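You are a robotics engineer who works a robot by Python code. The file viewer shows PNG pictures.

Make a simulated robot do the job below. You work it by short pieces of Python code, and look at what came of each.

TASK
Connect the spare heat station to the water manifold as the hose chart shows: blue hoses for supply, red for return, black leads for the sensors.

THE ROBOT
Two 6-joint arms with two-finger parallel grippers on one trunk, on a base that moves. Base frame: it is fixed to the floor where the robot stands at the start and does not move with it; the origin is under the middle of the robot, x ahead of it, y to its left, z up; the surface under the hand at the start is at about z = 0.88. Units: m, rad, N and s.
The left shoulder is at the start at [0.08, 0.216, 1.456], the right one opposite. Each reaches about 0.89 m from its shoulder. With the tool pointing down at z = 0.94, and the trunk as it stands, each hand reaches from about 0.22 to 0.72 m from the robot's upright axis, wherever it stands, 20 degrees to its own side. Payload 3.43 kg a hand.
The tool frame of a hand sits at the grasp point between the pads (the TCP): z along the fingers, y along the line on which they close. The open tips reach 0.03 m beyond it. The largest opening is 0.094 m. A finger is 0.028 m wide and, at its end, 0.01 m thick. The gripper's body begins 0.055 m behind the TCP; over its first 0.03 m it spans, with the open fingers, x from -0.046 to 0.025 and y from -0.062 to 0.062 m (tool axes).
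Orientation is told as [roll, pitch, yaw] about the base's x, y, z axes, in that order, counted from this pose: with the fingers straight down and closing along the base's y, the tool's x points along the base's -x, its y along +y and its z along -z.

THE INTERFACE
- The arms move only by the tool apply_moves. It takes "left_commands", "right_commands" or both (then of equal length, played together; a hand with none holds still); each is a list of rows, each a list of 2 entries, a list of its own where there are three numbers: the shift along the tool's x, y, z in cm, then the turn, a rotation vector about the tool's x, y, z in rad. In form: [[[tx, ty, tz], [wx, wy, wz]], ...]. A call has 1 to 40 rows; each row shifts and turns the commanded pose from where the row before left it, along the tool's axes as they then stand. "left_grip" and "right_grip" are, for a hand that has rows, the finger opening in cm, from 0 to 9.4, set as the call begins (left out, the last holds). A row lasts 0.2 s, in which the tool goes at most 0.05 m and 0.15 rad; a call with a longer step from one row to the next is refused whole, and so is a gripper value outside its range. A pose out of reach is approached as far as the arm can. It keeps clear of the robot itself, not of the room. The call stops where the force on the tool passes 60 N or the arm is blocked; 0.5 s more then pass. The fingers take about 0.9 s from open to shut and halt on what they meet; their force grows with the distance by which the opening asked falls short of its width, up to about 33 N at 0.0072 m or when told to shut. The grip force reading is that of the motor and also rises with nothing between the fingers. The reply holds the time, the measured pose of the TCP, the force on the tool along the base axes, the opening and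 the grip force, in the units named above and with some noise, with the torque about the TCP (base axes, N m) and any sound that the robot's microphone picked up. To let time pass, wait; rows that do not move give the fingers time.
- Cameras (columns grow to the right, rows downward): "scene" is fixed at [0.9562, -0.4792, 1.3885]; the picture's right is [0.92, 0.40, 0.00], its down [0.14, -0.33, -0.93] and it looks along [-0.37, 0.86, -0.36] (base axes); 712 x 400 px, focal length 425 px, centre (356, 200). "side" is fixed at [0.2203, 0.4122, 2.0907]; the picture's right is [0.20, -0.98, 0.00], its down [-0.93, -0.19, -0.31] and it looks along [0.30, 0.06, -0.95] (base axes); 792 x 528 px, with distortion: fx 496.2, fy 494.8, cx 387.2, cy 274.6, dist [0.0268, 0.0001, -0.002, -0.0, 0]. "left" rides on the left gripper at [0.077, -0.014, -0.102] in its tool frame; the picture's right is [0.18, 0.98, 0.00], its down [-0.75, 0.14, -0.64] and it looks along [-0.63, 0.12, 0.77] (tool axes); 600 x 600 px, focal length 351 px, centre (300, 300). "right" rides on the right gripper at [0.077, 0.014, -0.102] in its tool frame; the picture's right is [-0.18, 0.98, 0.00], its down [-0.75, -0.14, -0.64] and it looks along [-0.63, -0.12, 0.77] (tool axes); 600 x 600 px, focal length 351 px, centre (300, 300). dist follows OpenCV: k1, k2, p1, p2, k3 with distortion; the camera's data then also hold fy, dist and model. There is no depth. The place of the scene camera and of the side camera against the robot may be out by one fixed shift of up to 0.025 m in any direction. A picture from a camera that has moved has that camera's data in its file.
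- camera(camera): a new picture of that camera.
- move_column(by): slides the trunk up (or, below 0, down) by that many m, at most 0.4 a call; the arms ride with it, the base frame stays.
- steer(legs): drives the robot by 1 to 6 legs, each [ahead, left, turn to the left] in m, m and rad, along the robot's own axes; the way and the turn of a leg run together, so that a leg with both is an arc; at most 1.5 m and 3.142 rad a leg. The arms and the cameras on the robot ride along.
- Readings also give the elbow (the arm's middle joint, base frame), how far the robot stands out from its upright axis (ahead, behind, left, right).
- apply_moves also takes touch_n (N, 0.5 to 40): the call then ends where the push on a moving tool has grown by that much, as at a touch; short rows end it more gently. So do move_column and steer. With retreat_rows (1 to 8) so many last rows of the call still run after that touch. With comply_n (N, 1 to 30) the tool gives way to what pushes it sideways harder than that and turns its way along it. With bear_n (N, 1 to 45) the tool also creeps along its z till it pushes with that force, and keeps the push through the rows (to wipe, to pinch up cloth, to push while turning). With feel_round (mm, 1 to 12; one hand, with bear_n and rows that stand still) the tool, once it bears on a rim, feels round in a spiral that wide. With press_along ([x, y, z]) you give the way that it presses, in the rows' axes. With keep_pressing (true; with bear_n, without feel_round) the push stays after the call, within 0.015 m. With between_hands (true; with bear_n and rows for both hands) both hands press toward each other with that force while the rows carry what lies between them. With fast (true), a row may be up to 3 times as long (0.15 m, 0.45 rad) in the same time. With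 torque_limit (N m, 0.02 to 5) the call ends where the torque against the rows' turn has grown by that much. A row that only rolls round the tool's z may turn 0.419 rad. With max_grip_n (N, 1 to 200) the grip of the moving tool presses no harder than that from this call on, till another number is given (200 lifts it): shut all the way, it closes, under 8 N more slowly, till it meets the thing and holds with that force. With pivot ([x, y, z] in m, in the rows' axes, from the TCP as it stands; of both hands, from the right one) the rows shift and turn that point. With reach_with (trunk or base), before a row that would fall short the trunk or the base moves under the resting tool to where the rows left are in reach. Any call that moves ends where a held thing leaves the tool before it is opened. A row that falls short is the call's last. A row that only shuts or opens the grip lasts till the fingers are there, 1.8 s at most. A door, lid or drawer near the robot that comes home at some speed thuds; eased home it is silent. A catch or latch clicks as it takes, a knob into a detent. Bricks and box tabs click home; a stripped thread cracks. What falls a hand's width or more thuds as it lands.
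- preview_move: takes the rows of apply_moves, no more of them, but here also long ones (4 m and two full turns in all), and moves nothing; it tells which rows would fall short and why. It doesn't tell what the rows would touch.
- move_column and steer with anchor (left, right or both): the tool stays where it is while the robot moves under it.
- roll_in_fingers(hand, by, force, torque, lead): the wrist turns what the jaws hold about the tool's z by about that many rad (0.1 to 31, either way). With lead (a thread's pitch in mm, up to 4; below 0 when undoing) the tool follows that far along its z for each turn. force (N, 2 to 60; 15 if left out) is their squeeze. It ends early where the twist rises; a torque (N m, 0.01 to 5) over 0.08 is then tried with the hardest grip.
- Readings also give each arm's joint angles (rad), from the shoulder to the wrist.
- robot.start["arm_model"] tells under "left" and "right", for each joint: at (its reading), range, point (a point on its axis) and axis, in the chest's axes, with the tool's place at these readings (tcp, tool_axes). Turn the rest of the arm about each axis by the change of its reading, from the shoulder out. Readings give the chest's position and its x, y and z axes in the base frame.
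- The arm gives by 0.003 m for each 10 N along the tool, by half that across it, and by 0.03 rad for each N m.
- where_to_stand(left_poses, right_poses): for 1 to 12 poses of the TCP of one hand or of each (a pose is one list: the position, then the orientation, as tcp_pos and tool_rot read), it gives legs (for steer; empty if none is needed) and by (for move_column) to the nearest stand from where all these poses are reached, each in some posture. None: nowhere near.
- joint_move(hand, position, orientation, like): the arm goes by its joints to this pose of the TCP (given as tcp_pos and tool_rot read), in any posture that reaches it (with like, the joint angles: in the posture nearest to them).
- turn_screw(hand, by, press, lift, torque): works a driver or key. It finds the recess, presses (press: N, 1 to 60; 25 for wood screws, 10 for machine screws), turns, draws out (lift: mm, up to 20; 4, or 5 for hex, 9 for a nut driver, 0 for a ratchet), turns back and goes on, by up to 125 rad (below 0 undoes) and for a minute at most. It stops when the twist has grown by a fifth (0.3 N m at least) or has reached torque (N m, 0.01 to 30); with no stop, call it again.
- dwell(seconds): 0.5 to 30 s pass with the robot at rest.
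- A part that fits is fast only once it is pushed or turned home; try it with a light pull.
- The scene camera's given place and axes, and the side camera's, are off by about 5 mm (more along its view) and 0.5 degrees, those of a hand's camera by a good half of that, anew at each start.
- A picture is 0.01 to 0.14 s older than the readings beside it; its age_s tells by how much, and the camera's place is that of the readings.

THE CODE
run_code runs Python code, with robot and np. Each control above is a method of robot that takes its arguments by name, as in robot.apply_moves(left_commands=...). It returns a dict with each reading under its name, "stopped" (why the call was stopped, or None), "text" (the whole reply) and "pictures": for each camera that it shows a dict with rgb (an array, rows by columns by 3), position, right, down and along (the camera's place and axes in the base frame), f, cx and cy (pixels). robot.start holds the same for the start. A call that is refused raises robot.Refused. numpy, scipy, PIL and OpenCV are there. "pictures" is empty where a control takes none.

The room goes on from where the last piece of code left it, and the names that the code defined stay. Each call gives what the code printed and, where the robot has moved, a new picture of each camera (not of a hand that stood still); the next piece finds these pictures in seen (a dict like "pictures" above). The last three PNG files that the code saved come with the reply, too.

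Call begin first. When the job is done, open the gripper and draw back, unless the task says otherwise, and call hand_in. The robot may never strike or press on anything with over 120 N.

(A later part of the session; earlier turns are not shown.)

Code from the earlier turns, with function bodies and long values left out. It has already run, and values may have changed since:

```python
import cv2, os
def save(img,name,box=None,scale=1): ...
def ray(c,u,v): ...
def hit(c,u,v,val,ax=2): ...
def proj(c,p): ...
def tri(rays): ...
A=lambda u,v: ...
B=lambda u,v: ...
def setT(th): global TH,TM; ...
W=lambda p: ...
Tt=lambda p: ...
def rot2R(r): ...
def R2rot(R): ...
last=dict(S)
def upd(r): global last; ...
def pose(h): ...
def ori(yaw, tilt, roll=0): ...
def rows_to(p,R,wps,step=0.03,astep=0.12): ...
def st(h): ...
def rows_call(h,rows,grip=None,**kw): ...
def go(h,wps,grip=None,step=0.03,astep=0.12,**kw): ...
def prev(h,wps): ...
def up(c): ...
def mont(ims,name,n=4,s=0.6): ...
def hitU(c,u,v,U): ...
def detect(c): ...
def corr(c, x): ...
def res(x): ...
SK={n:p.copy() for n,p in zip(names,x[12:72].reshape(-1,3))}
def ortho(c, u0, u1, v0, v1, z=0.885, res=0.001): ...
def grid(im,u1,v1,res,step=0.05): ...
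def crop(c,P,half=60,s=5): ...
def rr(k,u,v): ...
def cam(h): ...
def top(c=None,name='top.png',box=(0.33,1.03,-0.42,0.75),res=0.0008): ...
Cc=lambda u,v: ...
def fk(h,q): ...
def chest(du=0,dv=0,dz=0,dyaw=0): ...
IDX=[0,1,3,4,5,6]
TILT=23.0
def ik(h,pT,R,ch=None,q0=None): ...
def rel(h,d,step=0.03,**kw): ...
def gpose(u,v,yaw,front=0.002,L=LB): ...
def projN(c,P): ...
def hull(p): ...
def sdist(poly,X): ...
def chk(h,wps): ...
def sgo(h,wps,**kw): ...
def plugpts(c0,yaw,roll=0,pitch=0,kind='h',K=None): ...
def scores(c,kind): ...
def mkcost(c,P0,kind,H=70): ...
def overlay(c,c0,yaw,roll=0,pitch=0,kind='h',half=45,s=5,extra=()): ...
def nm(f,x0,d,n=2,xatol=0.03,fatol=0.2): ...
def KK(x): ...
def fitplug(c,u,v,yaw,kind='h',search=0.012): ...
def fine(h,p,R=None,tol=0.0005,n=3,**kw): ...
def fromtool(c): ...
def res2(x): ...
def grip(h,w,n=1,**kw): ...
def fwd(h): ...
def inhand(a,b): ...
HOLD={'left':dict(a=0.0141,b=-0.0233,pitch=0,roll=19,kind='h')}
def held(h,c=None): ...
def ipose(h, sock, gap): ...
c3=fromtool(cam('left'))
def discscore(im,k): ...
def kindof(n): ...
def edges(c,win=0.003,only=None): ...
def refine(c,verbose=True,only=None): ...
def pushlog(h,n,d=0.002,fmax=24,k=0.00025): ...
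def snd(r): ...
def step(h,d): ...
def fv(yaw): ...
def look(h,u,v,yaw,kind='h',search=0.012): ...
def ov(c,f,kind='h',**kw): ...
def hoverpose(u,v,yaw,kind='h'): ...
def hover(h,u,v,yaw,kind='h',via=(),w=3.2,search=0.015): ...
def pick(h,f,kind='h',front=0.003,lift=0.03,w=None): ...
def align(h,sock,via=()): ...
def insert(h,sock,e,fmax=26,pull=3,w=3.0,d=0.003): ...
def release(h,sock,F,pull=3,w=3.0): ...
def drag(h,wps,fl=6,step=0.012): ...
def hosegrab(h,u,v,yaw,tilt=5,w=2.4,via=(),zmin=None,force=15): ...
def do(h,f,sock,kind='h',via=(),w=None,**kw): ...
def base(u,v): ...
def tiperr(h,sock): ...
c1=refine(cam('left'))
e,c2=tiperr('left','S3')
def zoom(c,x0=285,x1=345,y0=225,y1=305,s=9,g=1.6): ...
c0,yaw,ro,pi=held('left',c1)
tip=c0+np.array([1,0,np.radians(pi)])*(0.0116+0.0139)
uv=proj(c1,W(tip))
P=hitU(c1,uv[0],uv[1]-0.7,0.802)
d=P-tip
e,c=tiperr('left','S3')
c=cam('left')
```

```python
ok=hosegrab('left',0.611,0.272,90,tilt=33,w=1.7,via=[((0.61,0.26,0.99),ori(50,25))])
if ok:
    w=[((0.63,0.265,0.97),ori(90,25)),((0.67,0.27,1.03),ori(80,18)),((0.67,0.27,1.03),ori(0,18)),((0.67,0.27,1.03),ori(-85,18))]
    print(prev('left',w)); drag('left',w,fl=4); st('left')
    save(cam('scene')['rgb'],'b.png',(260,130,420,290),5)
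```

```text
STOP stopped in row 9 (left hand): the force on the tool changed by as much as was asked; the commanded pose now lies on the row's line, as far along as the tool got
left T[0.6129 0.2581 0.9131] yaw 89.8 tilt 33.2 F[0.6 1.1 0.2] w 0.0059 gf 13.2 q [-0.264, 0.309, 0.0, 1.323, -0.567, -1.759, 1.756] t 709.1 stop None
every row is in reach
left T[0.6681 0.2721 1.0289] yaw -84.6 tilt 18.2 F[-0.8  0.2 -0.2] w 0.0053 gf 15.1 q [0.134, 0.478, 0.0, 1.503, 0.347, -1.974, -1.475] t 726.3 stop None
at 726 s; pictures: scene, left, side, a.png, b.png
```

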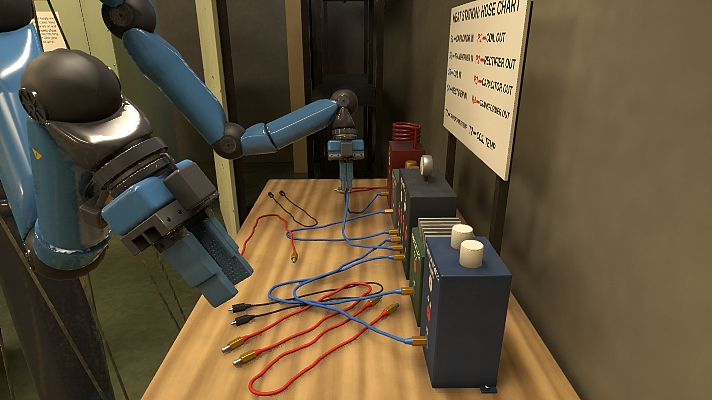

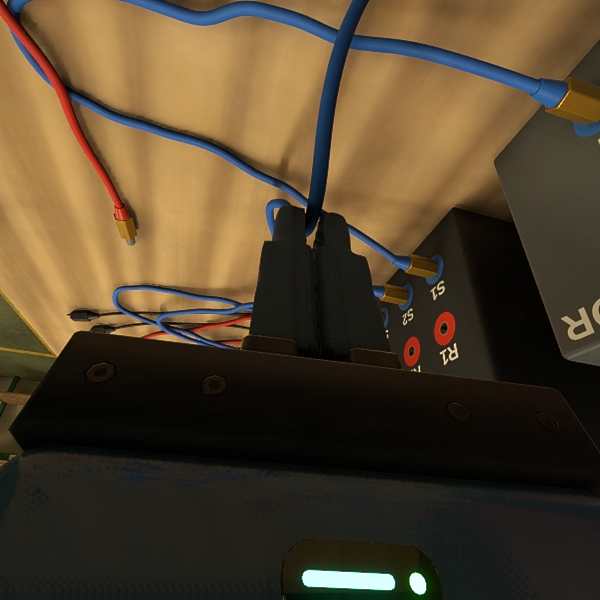

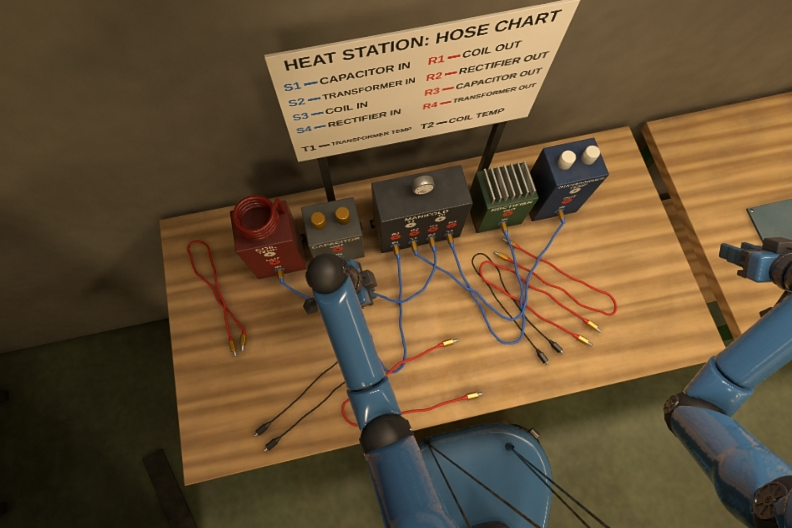

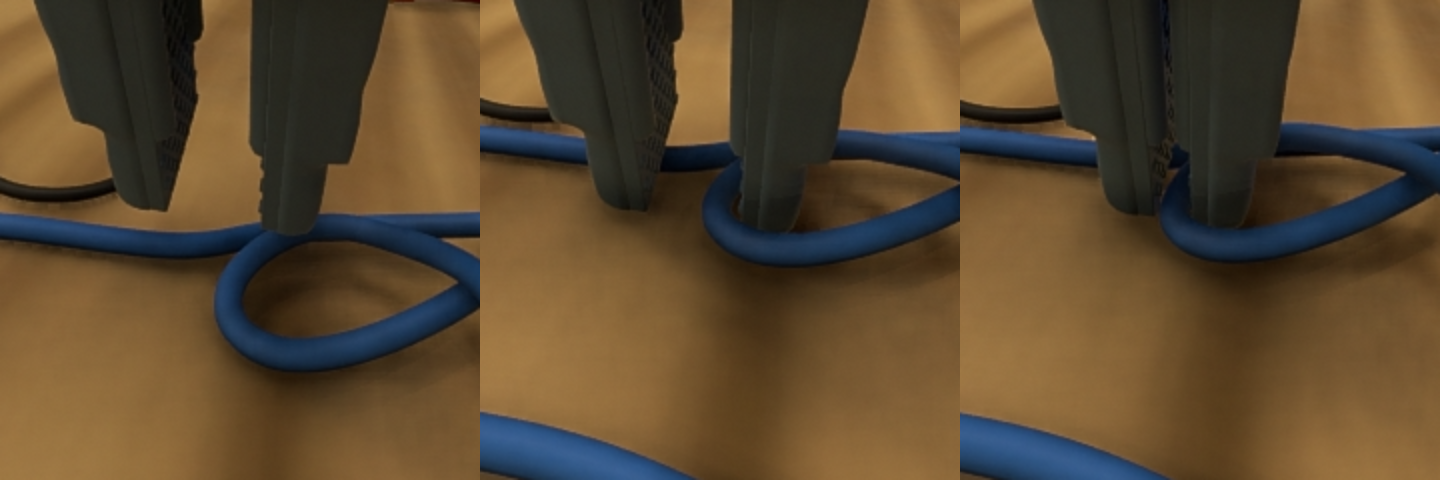

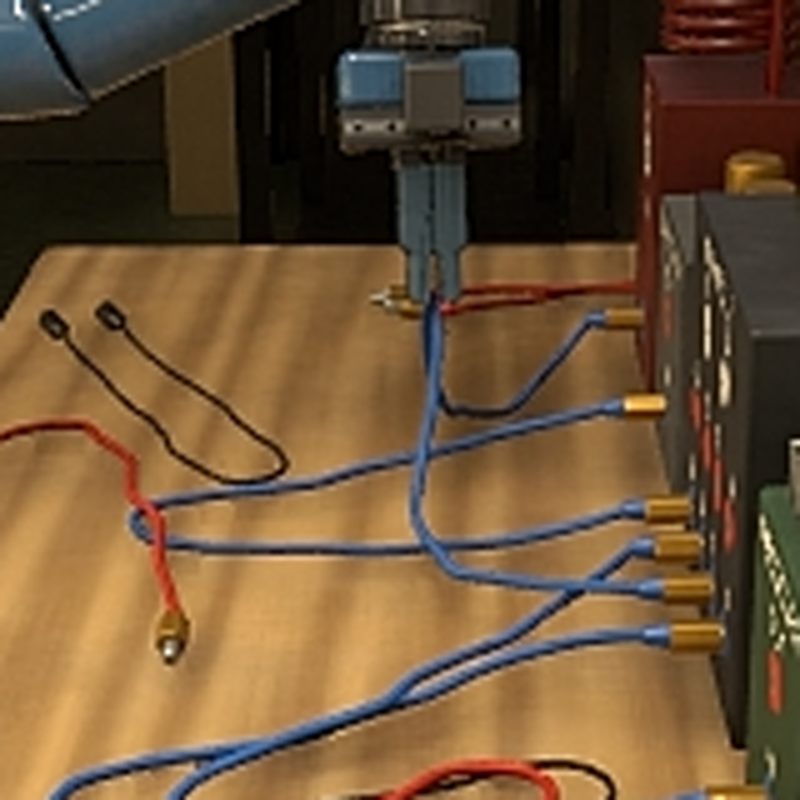

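```python
drag('left',[((0.62,0.265,0.97),ori(-88,18)),((0.59,0.26,0.928),ori(-90,18))],fl=4)
grip('left',2.0,max_grip_n=200); rel('left',[0,0,0.07],step=0.015)
sgo('left',[((0.58,0.36,1.03),ori(-20,TILT)),((0.50,0.66,1.09),ori(30,30))]); top()
```

```text
at 742 s; pictures: scene, left, side, top.png
```

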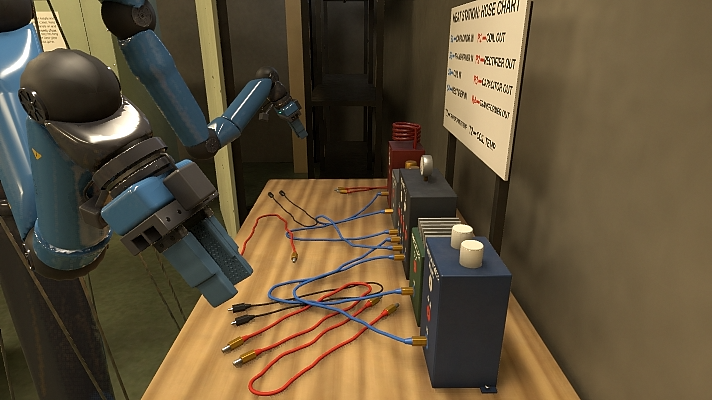

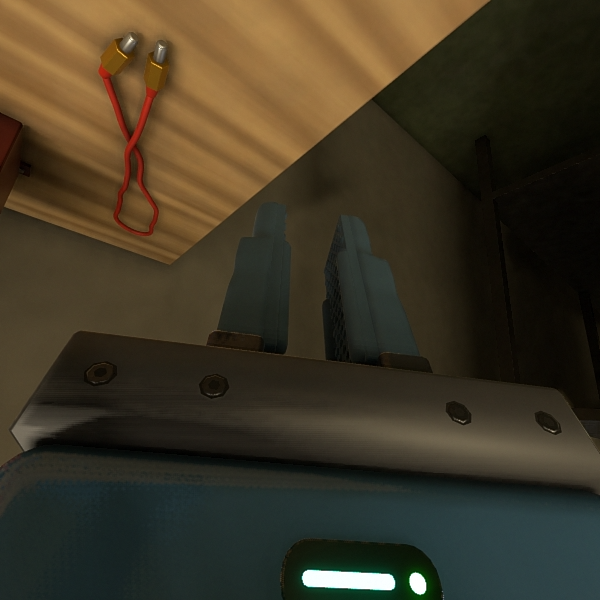

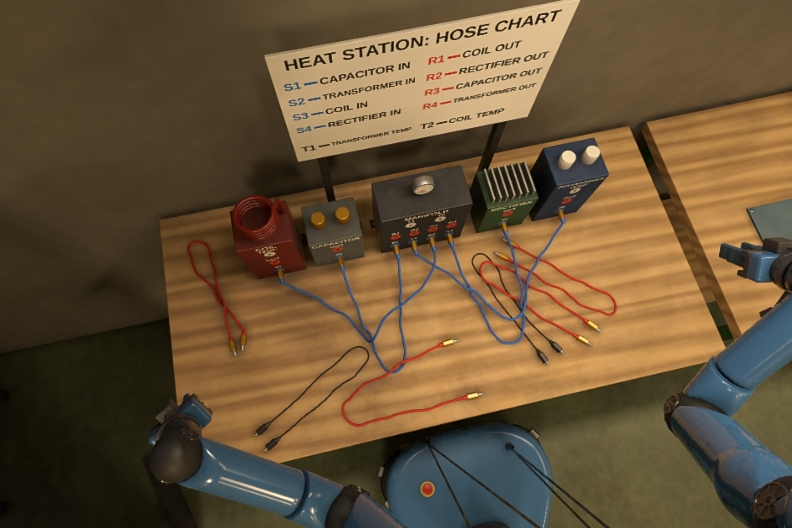

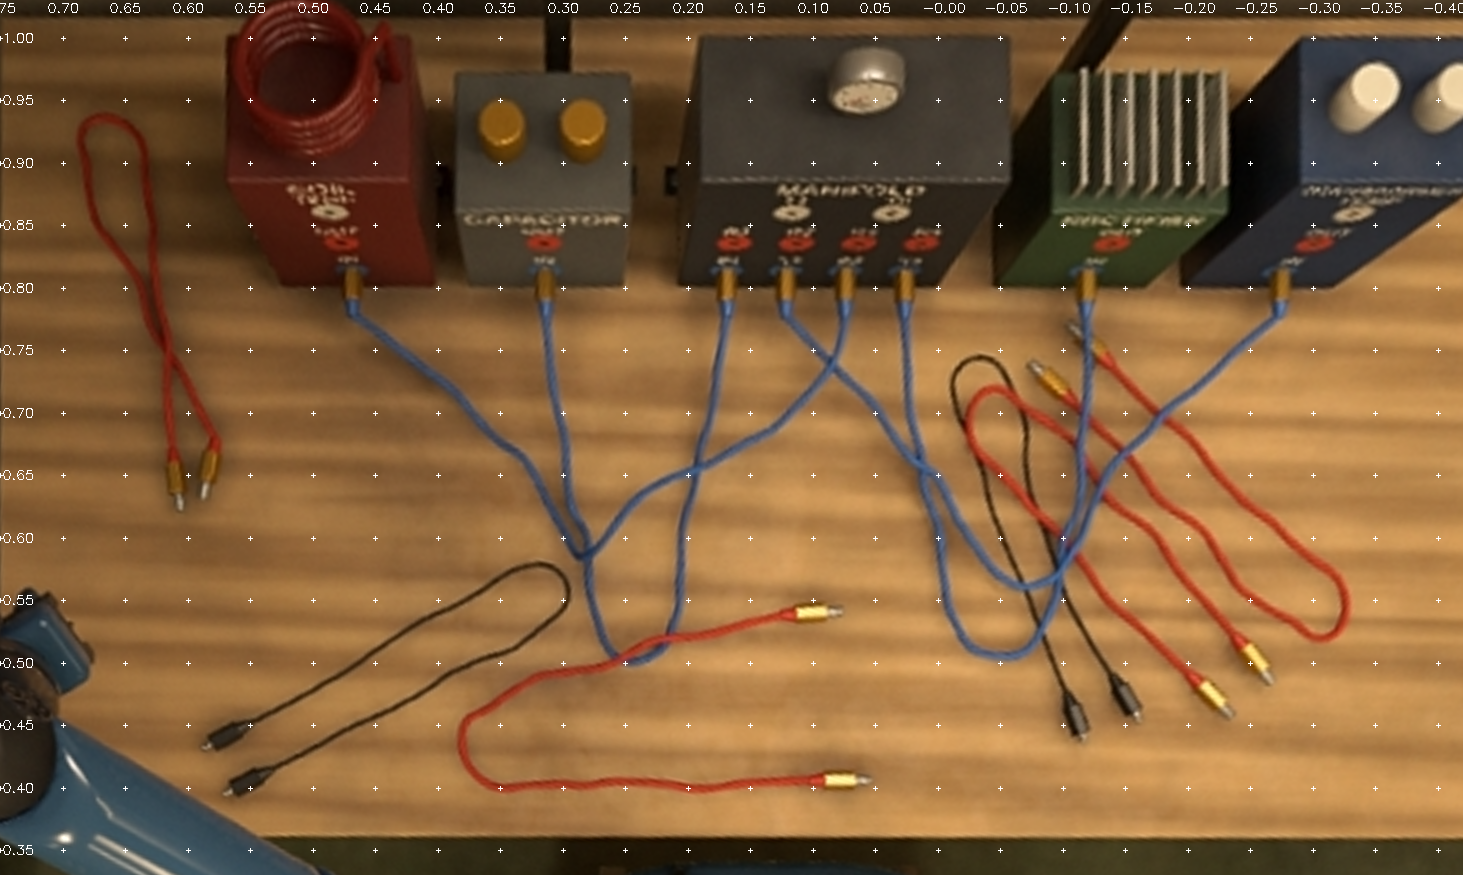

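```python
def feas(h,u,v,y,ch=None):
    o=[]
    for p,R in(gpose(u,v,y),hoverpose(u,v,y)):
        q,e,m=ik(h,p,R,ch); o.append((round(e*1e3),round(m,2),q[IDX].round(2).tolist()))
    return o
print(feas('left',0.541,0.10,-88)); print(feas('left',0.406,0.078,-88)); print(feas('right',0.406,0.078,-88))
f=hover('left',0.541,0.10,-88,via=[((0.55,0.35,1.03),ori(-30,TILT))])
via=[((0.58,0.16,1.02),ori(-60,TILT)),((0.68,0.30,1.04),ori(-10,TILT))]
if do('left',f,'capO',via=via):
    sgo('left',[((0.66,0.4,1.08),ori(0,TILT)),((0.50,0.66,1.09),ori(30,30))]); top(box=(0.33,0.85,-0.35,0.6),res=0.0008)
```

```text
[(0, np.float64(0.35), [-0.2, 0.07, 1.69, 0.39, -1.66, -1.29]), (0, np.float64(0.18), [-0.13, 0.08, 1.84, 0.41, -1.83, -1.29])]
[(0, np.float64(0.41), [-0.38, -0.27, 2.03, 0.37, -1.59, -1.12]), (0, np.float64(0.23), [-0.28, -0.27, 2.19, 0.39, -1.77, -1.15])]
[(9, np.float64(0.0), [-0.95, 0.14, 1.59, -0.27, -2.01, 2.4]), (39, np.float64(0.0), [-0.99, 0.16, 1.68, -0.28, -2.01, 2.41])]
left T[0.542  0.14   0.9618] yaw -87.6 tilt 23.0 F[ 0.2 -0.1  0. ] w 0.0322 gf 0.1 q [-0.127, 0.086, 0.0, 1.829, 0.408, -1.824, -1.286] t 746.6 stop None
fit [   0.5407    0.1045  -85.8826   13.7988 -526.3919]
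fit [    0.54       0.1037   -86.3034    14.9636 -1015.7797]
STOP stopped in row 8 (left hand): the force on the tool changed by as much as was asked; the commanded pose now lies on the row's line, as far along as the tool got
touch z 0.9132
front margin mm 1.3 lateral 0.7 b -22.9 yaw -86.1
left T[0.5383 0.1163 0.945 ] yaw -86.2 tilt 22.9 F[ 0.5 -0.3 -0.6] w 0.0146 gf 32.8 q [-0.192, 0.07, 0.0, 1.789, 0.393, -1.737, -1.227] t 754.6 stop None
left T[0.7464 0.3134 0.9981] yaw -0.0 tilt 22.9 F[-0.6 -1.3 -0.6] w 0.0146 gf 32.6 q [0.089, 0.456, 0.0, 1.417, 0.037, -1.473, -0.091] t 760.0 stop None
refine [-0.34 -0.12 -0.91] [ 0.45 -0.27  1.36  0.01] {'S1': 23, 'R1': 23, 'coilI': 32, 'coilO': 46, 'capO': 13} rms 0.31
tip-socket mm [-17.46  -0.19  -2.33] yaw -0.1 pitch -0.1 True
refine [ 0.35  0.06 -0.49] [-0.16  0.92  0.8   0.04] {'S1': 23, 'coilI': 32, 'coilO': 46, 'capI': 11, 'capO': 13} rms 0.7
tip-socket mm [-4.91 -0.35 -0.32] yaw -0.1 pitch -0.1 True
[0.7606 0.3128 1.0003] [-0.1  0.1 -0.1] [-0.03 -0.03  0.01] 0.0146 []
  depth -0.6 [-0.7  0.5  0.1] []
  depth 0.6 [-3.   0.5  2.2] []
  depth 3.6 [-3.6  0.5  0.6] []
  depth 6.2 [-6.5  0.3  0.8] []
  depth 6.2 [-10.1  -0.2   1.4] []
  depth 7.8 [-13.9  -1.3   2. ] []
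  depth 11.6 [-12.6   0.1  -0.1] ['heard: snap']
[0.7758 0.3124 1.0017] [ 0.7  0.3 -1.8] [-0.01  0.07  0.03] 0.0146 []
[0.7753 0.3132 1.0017] [ 4.9  0.1 -1.7] [-0.01 -0.04  0.03] 0.0146 []
pull [ 4.9  0.1 -1.7] moved mm -0.8
[0.7754 0.3134 1.0019] [ 1.9 -0.8 -1.4] [-0.03 -0.03 -0.04] 0.0146 []
['capI', 'S1', 'recI', 'S4', 'S2', 'trI', 'coilI', 'S3', 'capO']
at 781 s; pictures: scene, left, side, b.png, c.png, top.png
```

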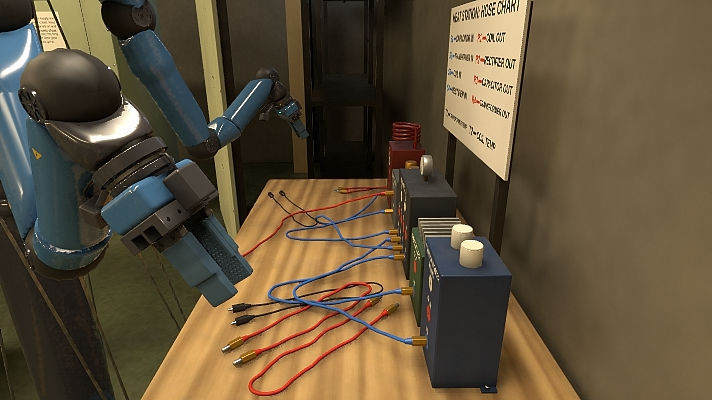

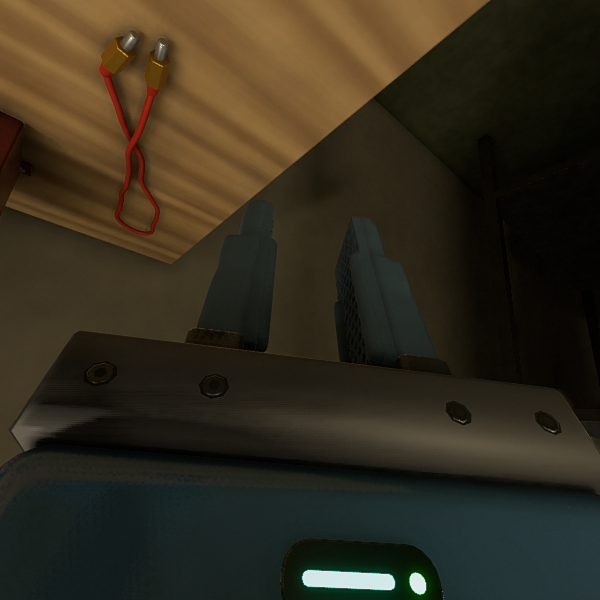

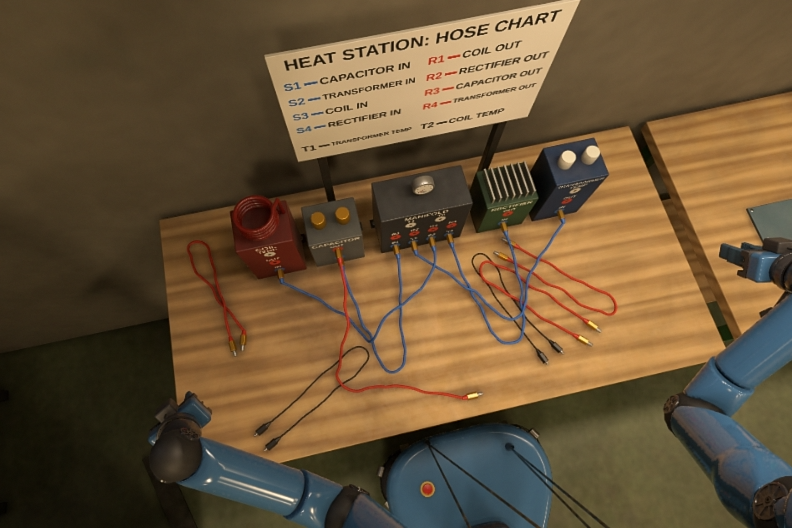

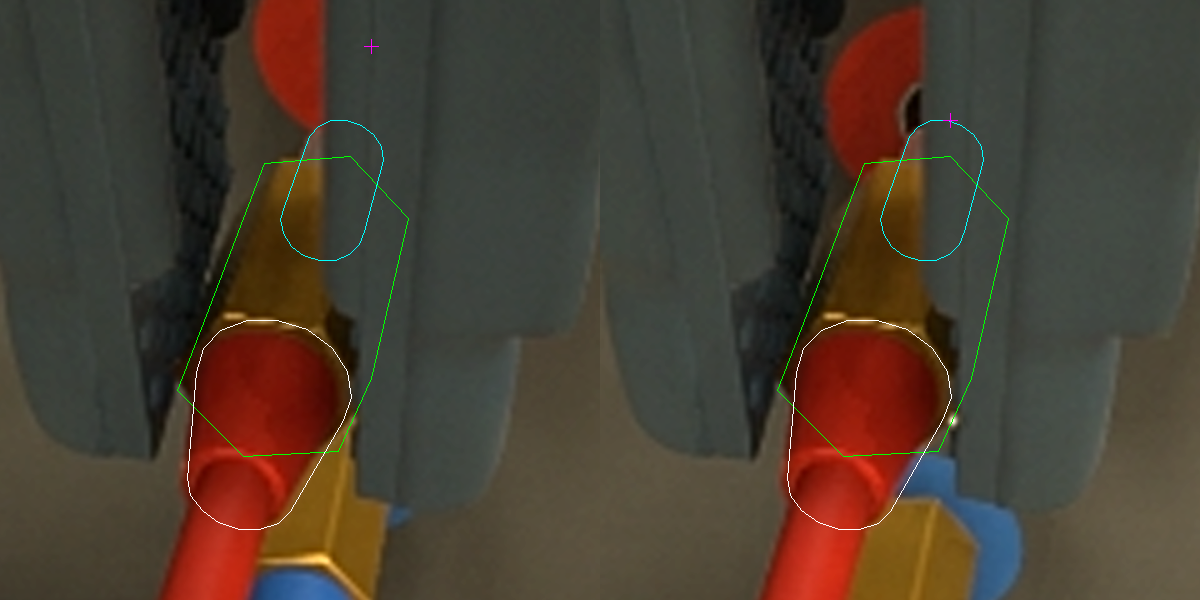

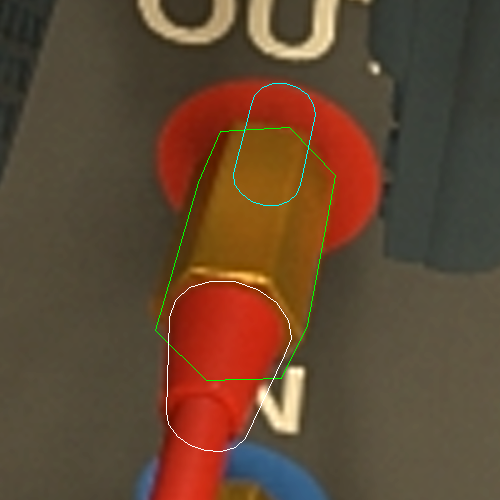

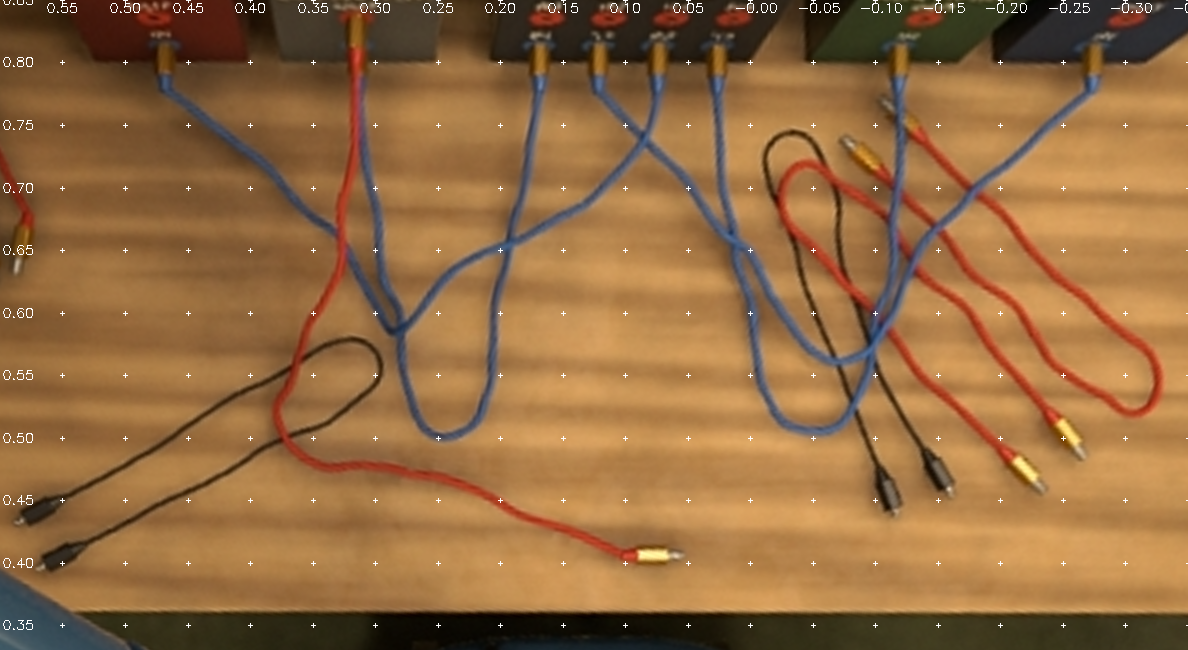

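```python
def do(h,f,sock,kind='h',via=(),w=None,wr=2.8,**kw):
    if f[4]>-300: print('poor fit'); return False
    if not pick(h,f,kind,w=w): return False
    if not 0.010<last[h+'_width']<0.0165: print('odd width'); return False
    HOLD[h]['a']+=0.0010; HOLD[h]['b']-=0.0006
    return fin(h,sock,via,wr,**kw)
def fin(h,sock,via=(),wr=2.8,**kw):
    e=align(h,sock,via)
    if np.abs(e[1:]).max()>0.002: print('off'); return False
    return insert(h,sock,e,w=wr,**kw)
f=hover('left',0.406,0.078,-88,via=[((0.48,0.35,1.03),ori(-30,TILT))])
via=[((0.47,0.09,0.99),ori(-60,TILT)),((0.60,0.08,1.04),ori(-20,TILT)),((0.69,0.08,1.03),ori(0,TILT))]
if do('left',f,'R3',via=via):
    sgo('left',[((0.66,0.25,1.09),ori(0,TILT)),((0.50,0.66,1.09),ori(30,30))]); top(box=(0.33,0.85,-0.35,0.6),res=0.0008)
```

```text
SHORT 0.004716559762531234 time_s: 785.4
left_tcp_pos: [0.3256, 0.2701, 0.962]
left_tool_rot: [0.001, -0.399, -1.114]
left_force: [0.3, 0.7, 0.3]
left_moment: [0.04, -0.02, -0.01]
left_width: 0.0313
left_gripper_force: 0.0
left_joint angles: [-0.295, -0.26, 0.0, 2.182, 0.386, -1.77, -1.138]
left_elbow: [-0.0184, 0.3013, 1.0788]
right_tcp_pos: [0.6806, -0.1894, 1.171]
right_tool_rot: [0.0, -0.611, 0.247]
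right_force: [-0.1, 
left T[0.4075 0.1136 0.962 ] yaw -87.9 tilt 22.9 F[0.6 0.5 0.3] w 0.0313 gf 0.0 q [-0.295, -0.26, 0.0, 2.182, 0.386, -1.77, -1.138] t 785.4 stop None
fit [   0.4065    0.0805  -89.804    15.9135 -571.0426]
fit [   0.4072    0.0833  -90.0664   14.3586 -872.5727]
STOP stopped in row 9 (left hand): the force on the tool changed by as much as was asked; the commanded pose now lies on the row's line, as far along as the tool got
touch z 0.9134
front margin mm 2.0 lateral 0.5 b -22.9 yaw -89.4
left T[0.4075 0.0937 0.9432] yaw -90.5 tilt 22.9 F[ 0.7  1.5 -0.6] w 0.0145 gf 32.7 q [-0.365, -0.246, 0.0, 2.11, 0.375, -1.702, -1.138] t 793.1 stop None
left T[0.7438 0.0822 1.0006] yaw 0.3 tilt 22.7 F[-0.3 -0.3 -0.2] w 0.0145 gf 33.1 q [-0.354, 0.541, 0.0, 1.285, -0.134, -1.45, 0.347] t 798.8 stop None
refine [-0.17 -0.27  0.6 ] [-0.43  0.07  1.33  0.05] {'S1': 30, 'R1': 45, 'S2': 15, 'R3': 8, 'S4': 29, 'R4': 47} rms 0.29
tip-socket mm [-18.97   2.25  -0.18] yaw 0.3 pitch -0.2 True
refine [-0.3  -0.34 -0.25] [0.06 0.22 0.84 0.06] {'S1': 31, 'R1': 45, 'S2': 30, 'R2': 15, 'S3': 13, 'R3': 14, 'S4': 29, 'R4': 47} rms 0.48
tip-socket mm [-4.22 -0.45  0.05] yaw 0.3 pitch -0.3 True
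[0.7615 0.0804 1.0007] [-0.8  0.4  0.1] [ 0.01 -0.03 -0.04] 0.0145 []
  depth 0.5 [-1.4 -0.5  1.4] []
  depth 1.4 [-4.7 -0.3  1.5] []
  depth 4.1 [-4.7 -1.1  0.6] []
  depth 5.5 [-7.4 -0.2  0.5] []
  depth 6.0 [-11.1  -0.4   2.1] []
  depth 10.6 [-13.6  -1.4   1.1] []
  depth 11.9 [-14.6  -0.1   1.3] ['heard: snap']
[0.7745 0.0801 1.0016] [-0.8  1.7 -0.4] [0.07 0.09 0.08] 0.0145 []
[0.7745 0.0803 1.0018] [ 4.3  2.3 -1.2] [ 0.06 -0.06  0.09] 0.0145 []
pull [ 4.3  2.3 -1.2] moved mm -0.5
[0.7747 0.0804 1.002 ] [ 1.8  1.2 -1.5] [ 0.04 -0.02  0.05] 0.0145 []
['capI', 'S1', 'recI', 'S4', 'S2', 'trI', 'coilI', 'S3', 'capO', 'R3']
at 821 s; pictures: scene, side, b.png, c.png, top.png
```

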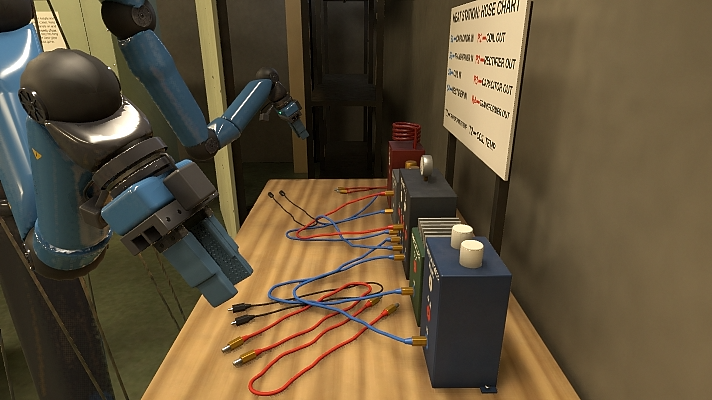

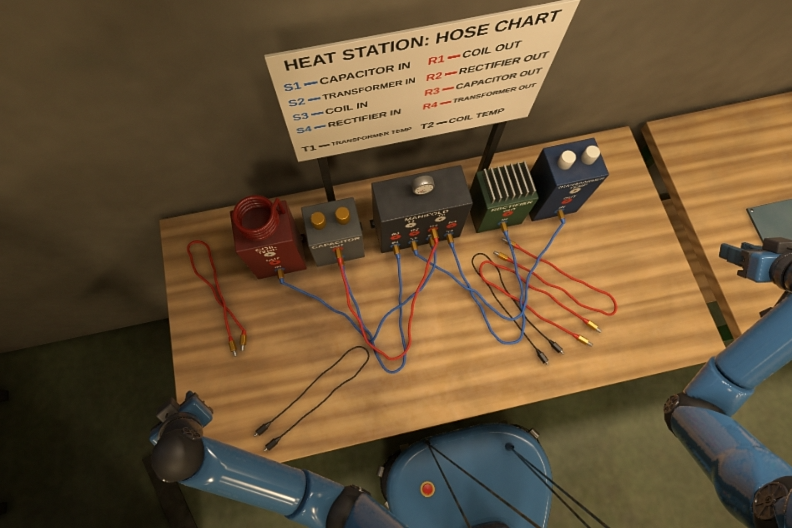

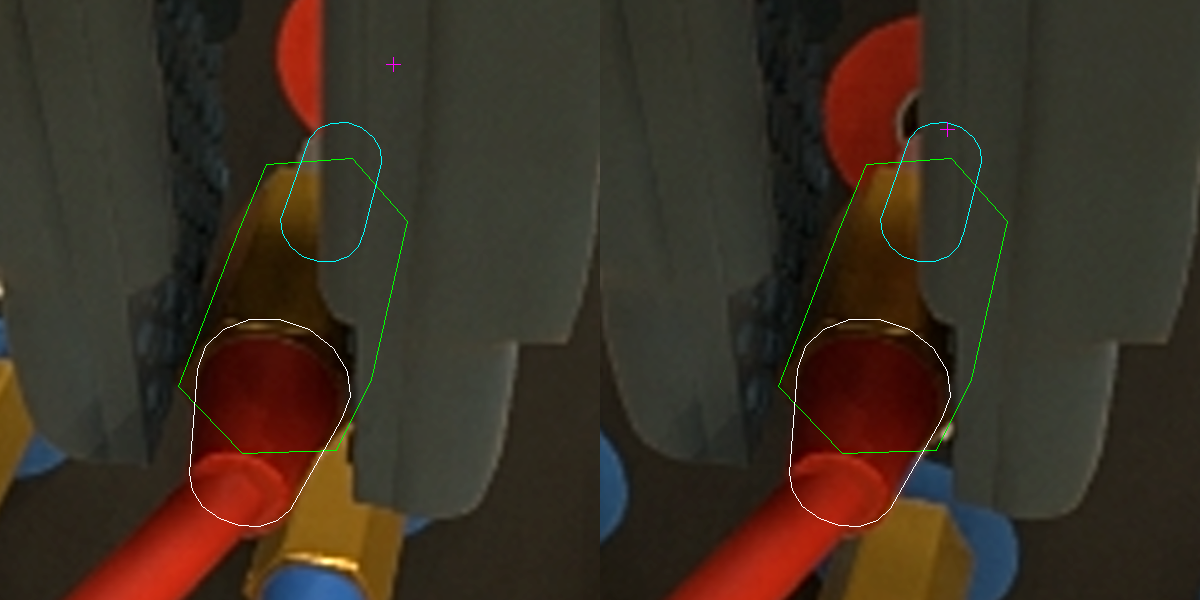

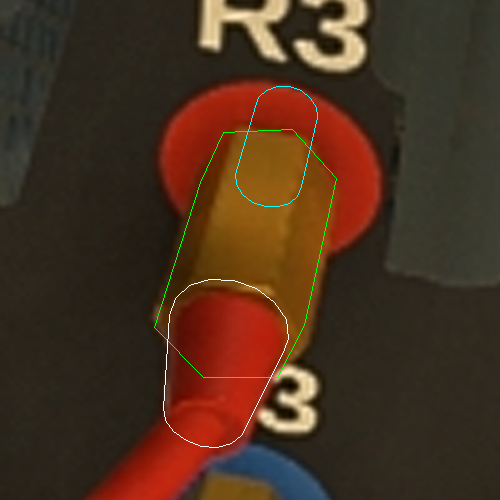

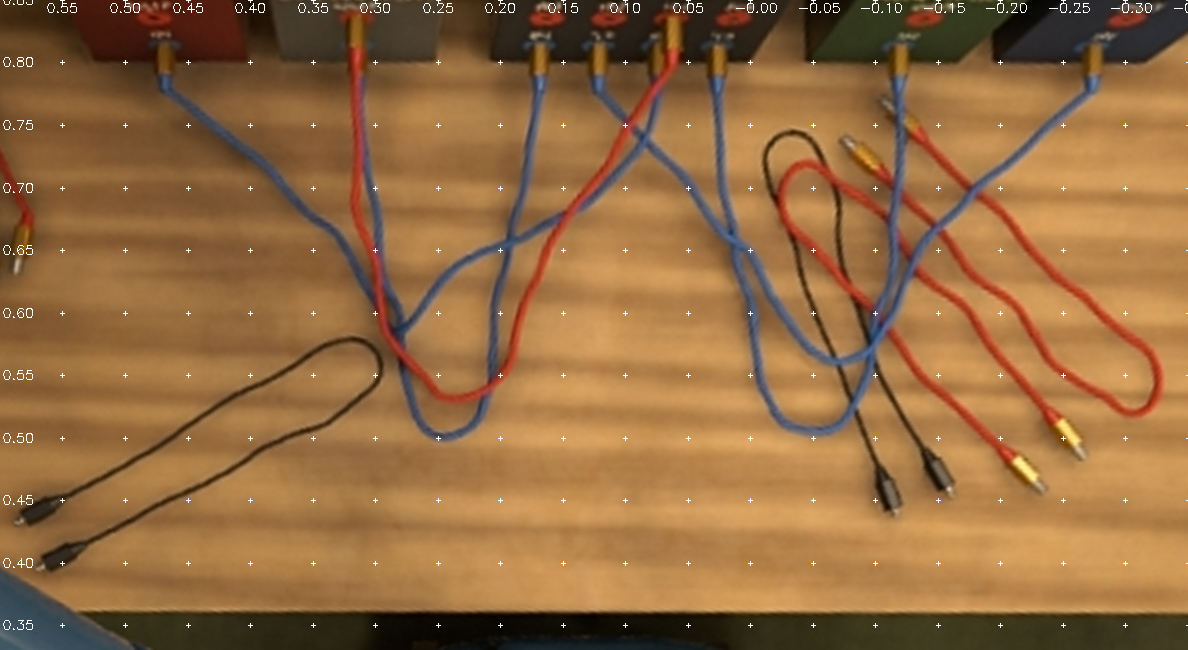

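```python
sgo('left',[((0.52,0.40,1.20),ori(10,40))])
base(0.10,0.34)
upd(robot.move_column(by=-0.11)); st('left'); st('right')
print(ik('left',[0.885,0.684,0.911],ori(0,25)))
sgo('left',[((0.83,0.665,0.99),ori(5,25))],grip=6); upd(robot.dwell(seconds=0.5))
c=cam('left'); save(grid(ortho(c,0.80,0.98,0.58,0.74,0.887,0.0003),0.98,0.74,0.0003,0.02),'a.png')
```

```text
Traceback (most recent call last):
  File "code72", line 2, in <module>
    sgo('left',[((0.52,0.40,1.20),ori(10,40))])
    ~~~^^^^^^^^^^^^^^^^^^^^^^^^^^^^^^^^^^^^^^^^
  File "code16", line 66, in sgo
    if 'every row' not in t: raise RuntimeError(t)
                             ^^^^^^^^^^^^^^^^^^^^^
RuntimeError: left hand would fall short: row 1 (row 1: joint 3, 5 at its end (1 is at the shoulder); short by 0.013 m and 0.017 rad; the last pose is in reach with the trunk moved by 0.05 m; with reach_with the robot looks for a place from which the rows are in reach)
at 821 s; pictures: scene, side
```

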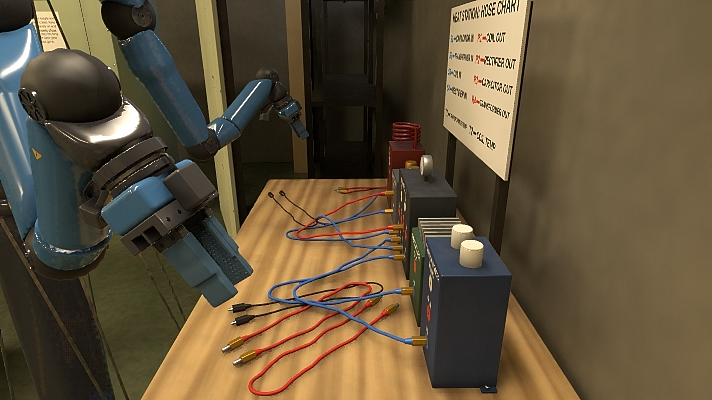

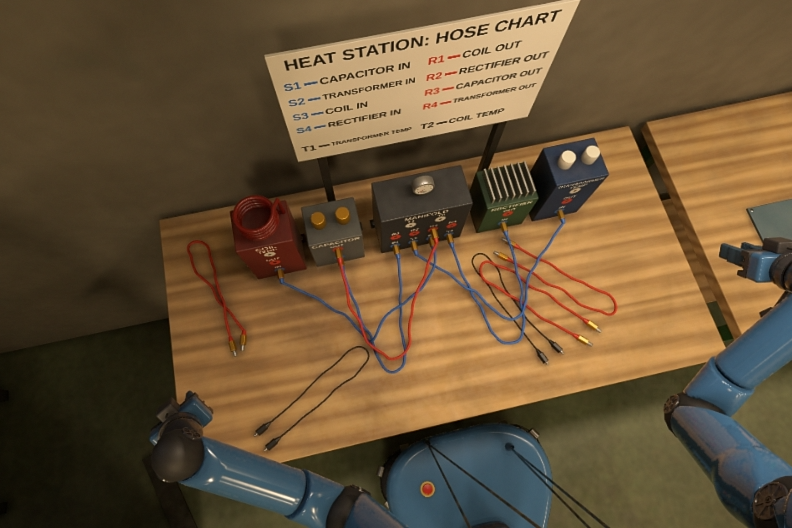

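```python
sgo('left',[((0.59,0.38,1.17),ori(10,40))])
base(0.10,0.34)
upd(robot.move_column(by=-0.11)); st('left'); st('right')
print(ik('left',[0.885,0.684,0.911],ori(0,25)))
sgo('left',[((0.83,0.665,0.99),ori(5,25))],grip=6); upd(robot.dwell(seconds=0.5))
c=cam('left'); save(grid(ortho(c,0.80,0.98,0.58,0.74,0.887,0.0003),0.98,0.74,0.0003,0.02),'a.png')
```

```text
SHORT 0.004070970942880116 time_s: 823.9
left_tcp_pos: [0.3831, 0.5871, 1.174]
left_tool_rot: [-0.002, -0.696, 0.603]
left_force: [0.1, -0.1, 0.9]
left_moment: [0.0, 0.0, -0.02]
left_width: 0.0284
left_gripper_force: 0.0
left_joint angles: [0.29, 0.187, 0.0, 2.363, 0.077, -1.855, -0.063]
left_elbow: [0.1134, 0.3763, 1.0862]
right_tcp_pos: [0.6808, -0.1897, 1.1716]
right_tool_rot: [0.0, -0.611, 0.248]
right_force: [-0.4, -0.
base [0.0994 0.3384 0.    ] 0.419 None []
left T[0.609 0.664 1.064] yaw 10.2 tilt 39.9 F[ 0.2 -0.8  0.4] w 0.0284 gf 0.1 q [0.291, 0.182, 0.0, 2.36, 0.079, -1.847, -0.065] t 828.5 stop None
right T[ 0.5638 -0.1672  1.0623] yaw -10.2 tilt 35.0 F[0.2 0.4 0.6] w 0.0299 gf 0.1 q [0.791, 0.332, 0.0, 2.155, 0.363, -1.944, -0.386] t 828.5 stop None
(array([ 0.2089,  0.958 ,  0.    ,  0.55  ,  0.1004, -1.0825, -0.2386]), np.float64(4.08698939063557e-09), np.float64(0.5150595881631299))
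at 831 s; pictures: scene, right, left, side, a.png
```

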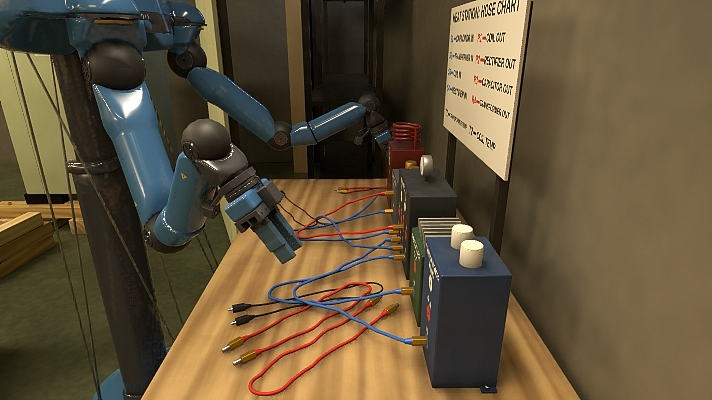

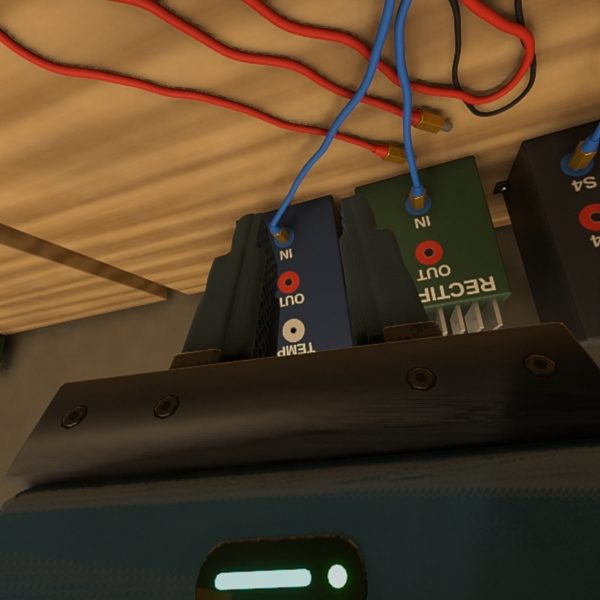

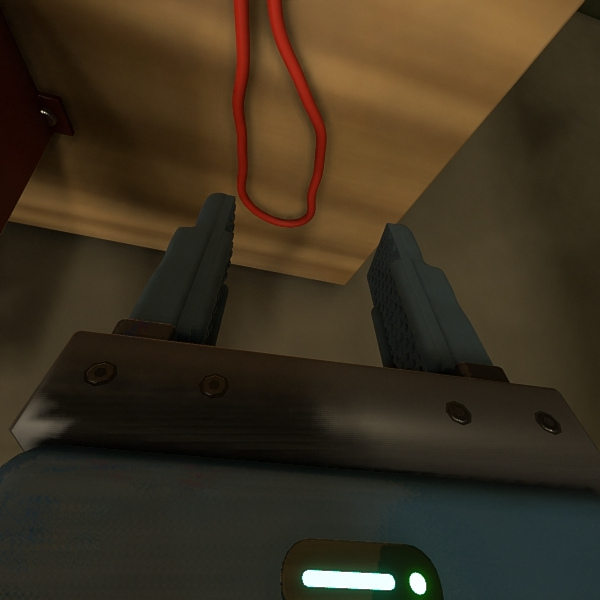

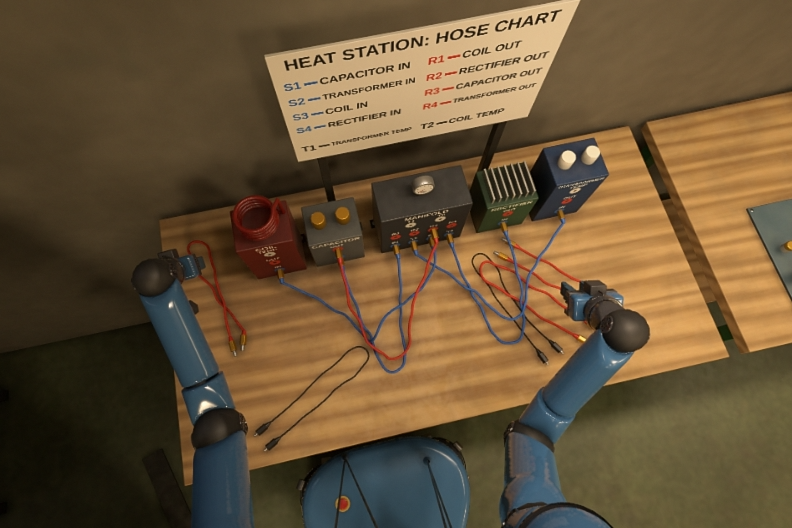

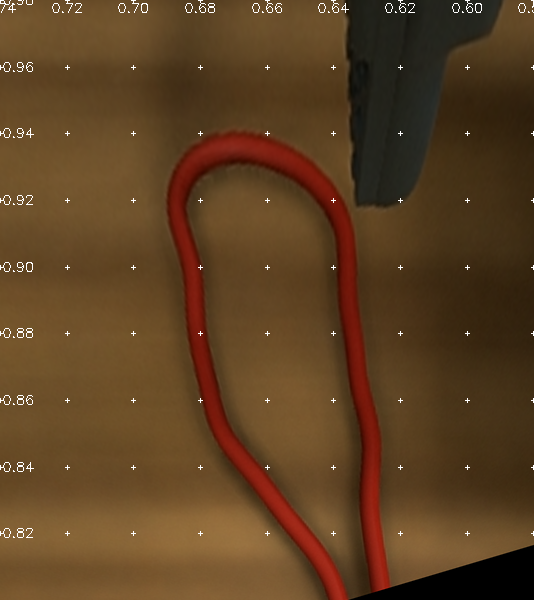

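```python
print(ik('left',[0.898,0.636,0.911],ori(0,25)))
ok=hosegrab('left',0.908,0.636,0,tilt=25)
if ok:
    w1=[((0.88,0.645,0.99),ori(0,25)),((0.82,0.645,1.14),ori(0,42)),((0.70,0.63,1.32),ori(0,66))]
    print(prev('left',w1)); drag('left',w1)
    upd(robot.move_column(by=0.0001)) if False else None
    upd(robot.dwell(seconds=6)); st('left')
    save(cam('scene')['rgb'],'b.png',(240,20,460,260),3)
```

```text
(array([ 0.131 ,  0.9975,  0.    ,  0.4707,  0.0653, -1.0361, -0.1537]), np.float64(7.266220001325898e-12), np.float64(0.4358113001741211))
STOP stopped in row 8 (left hand): the force on the tool changed by as much as was asked; the commanded pose now lies on the row's line, as far along as the tool got
left T[0.8974 0.6361 0.9128] yaw -0.0 tilt 24.5 F[ 0.3 -0.1  0.3] w 0.0053 gf 23.6 q [0.133, 0.991, 0.0, 0.506, 0.068, -1.075, -0.154] t 837.8 stop None
every row is in reach
left T[0.6988 0.6299 1.3198] yaw -0.2 tilt 65.9 F[ 0.6  0.9 -1.2] w 0.0054 gf 17.4 q [0.23, 0.759, 0.0, 2.299, 0.227, -1.908, -0.023] t 856.2 stop None
at 857 s; pictures: scene, left, side, a.png, b.png
```

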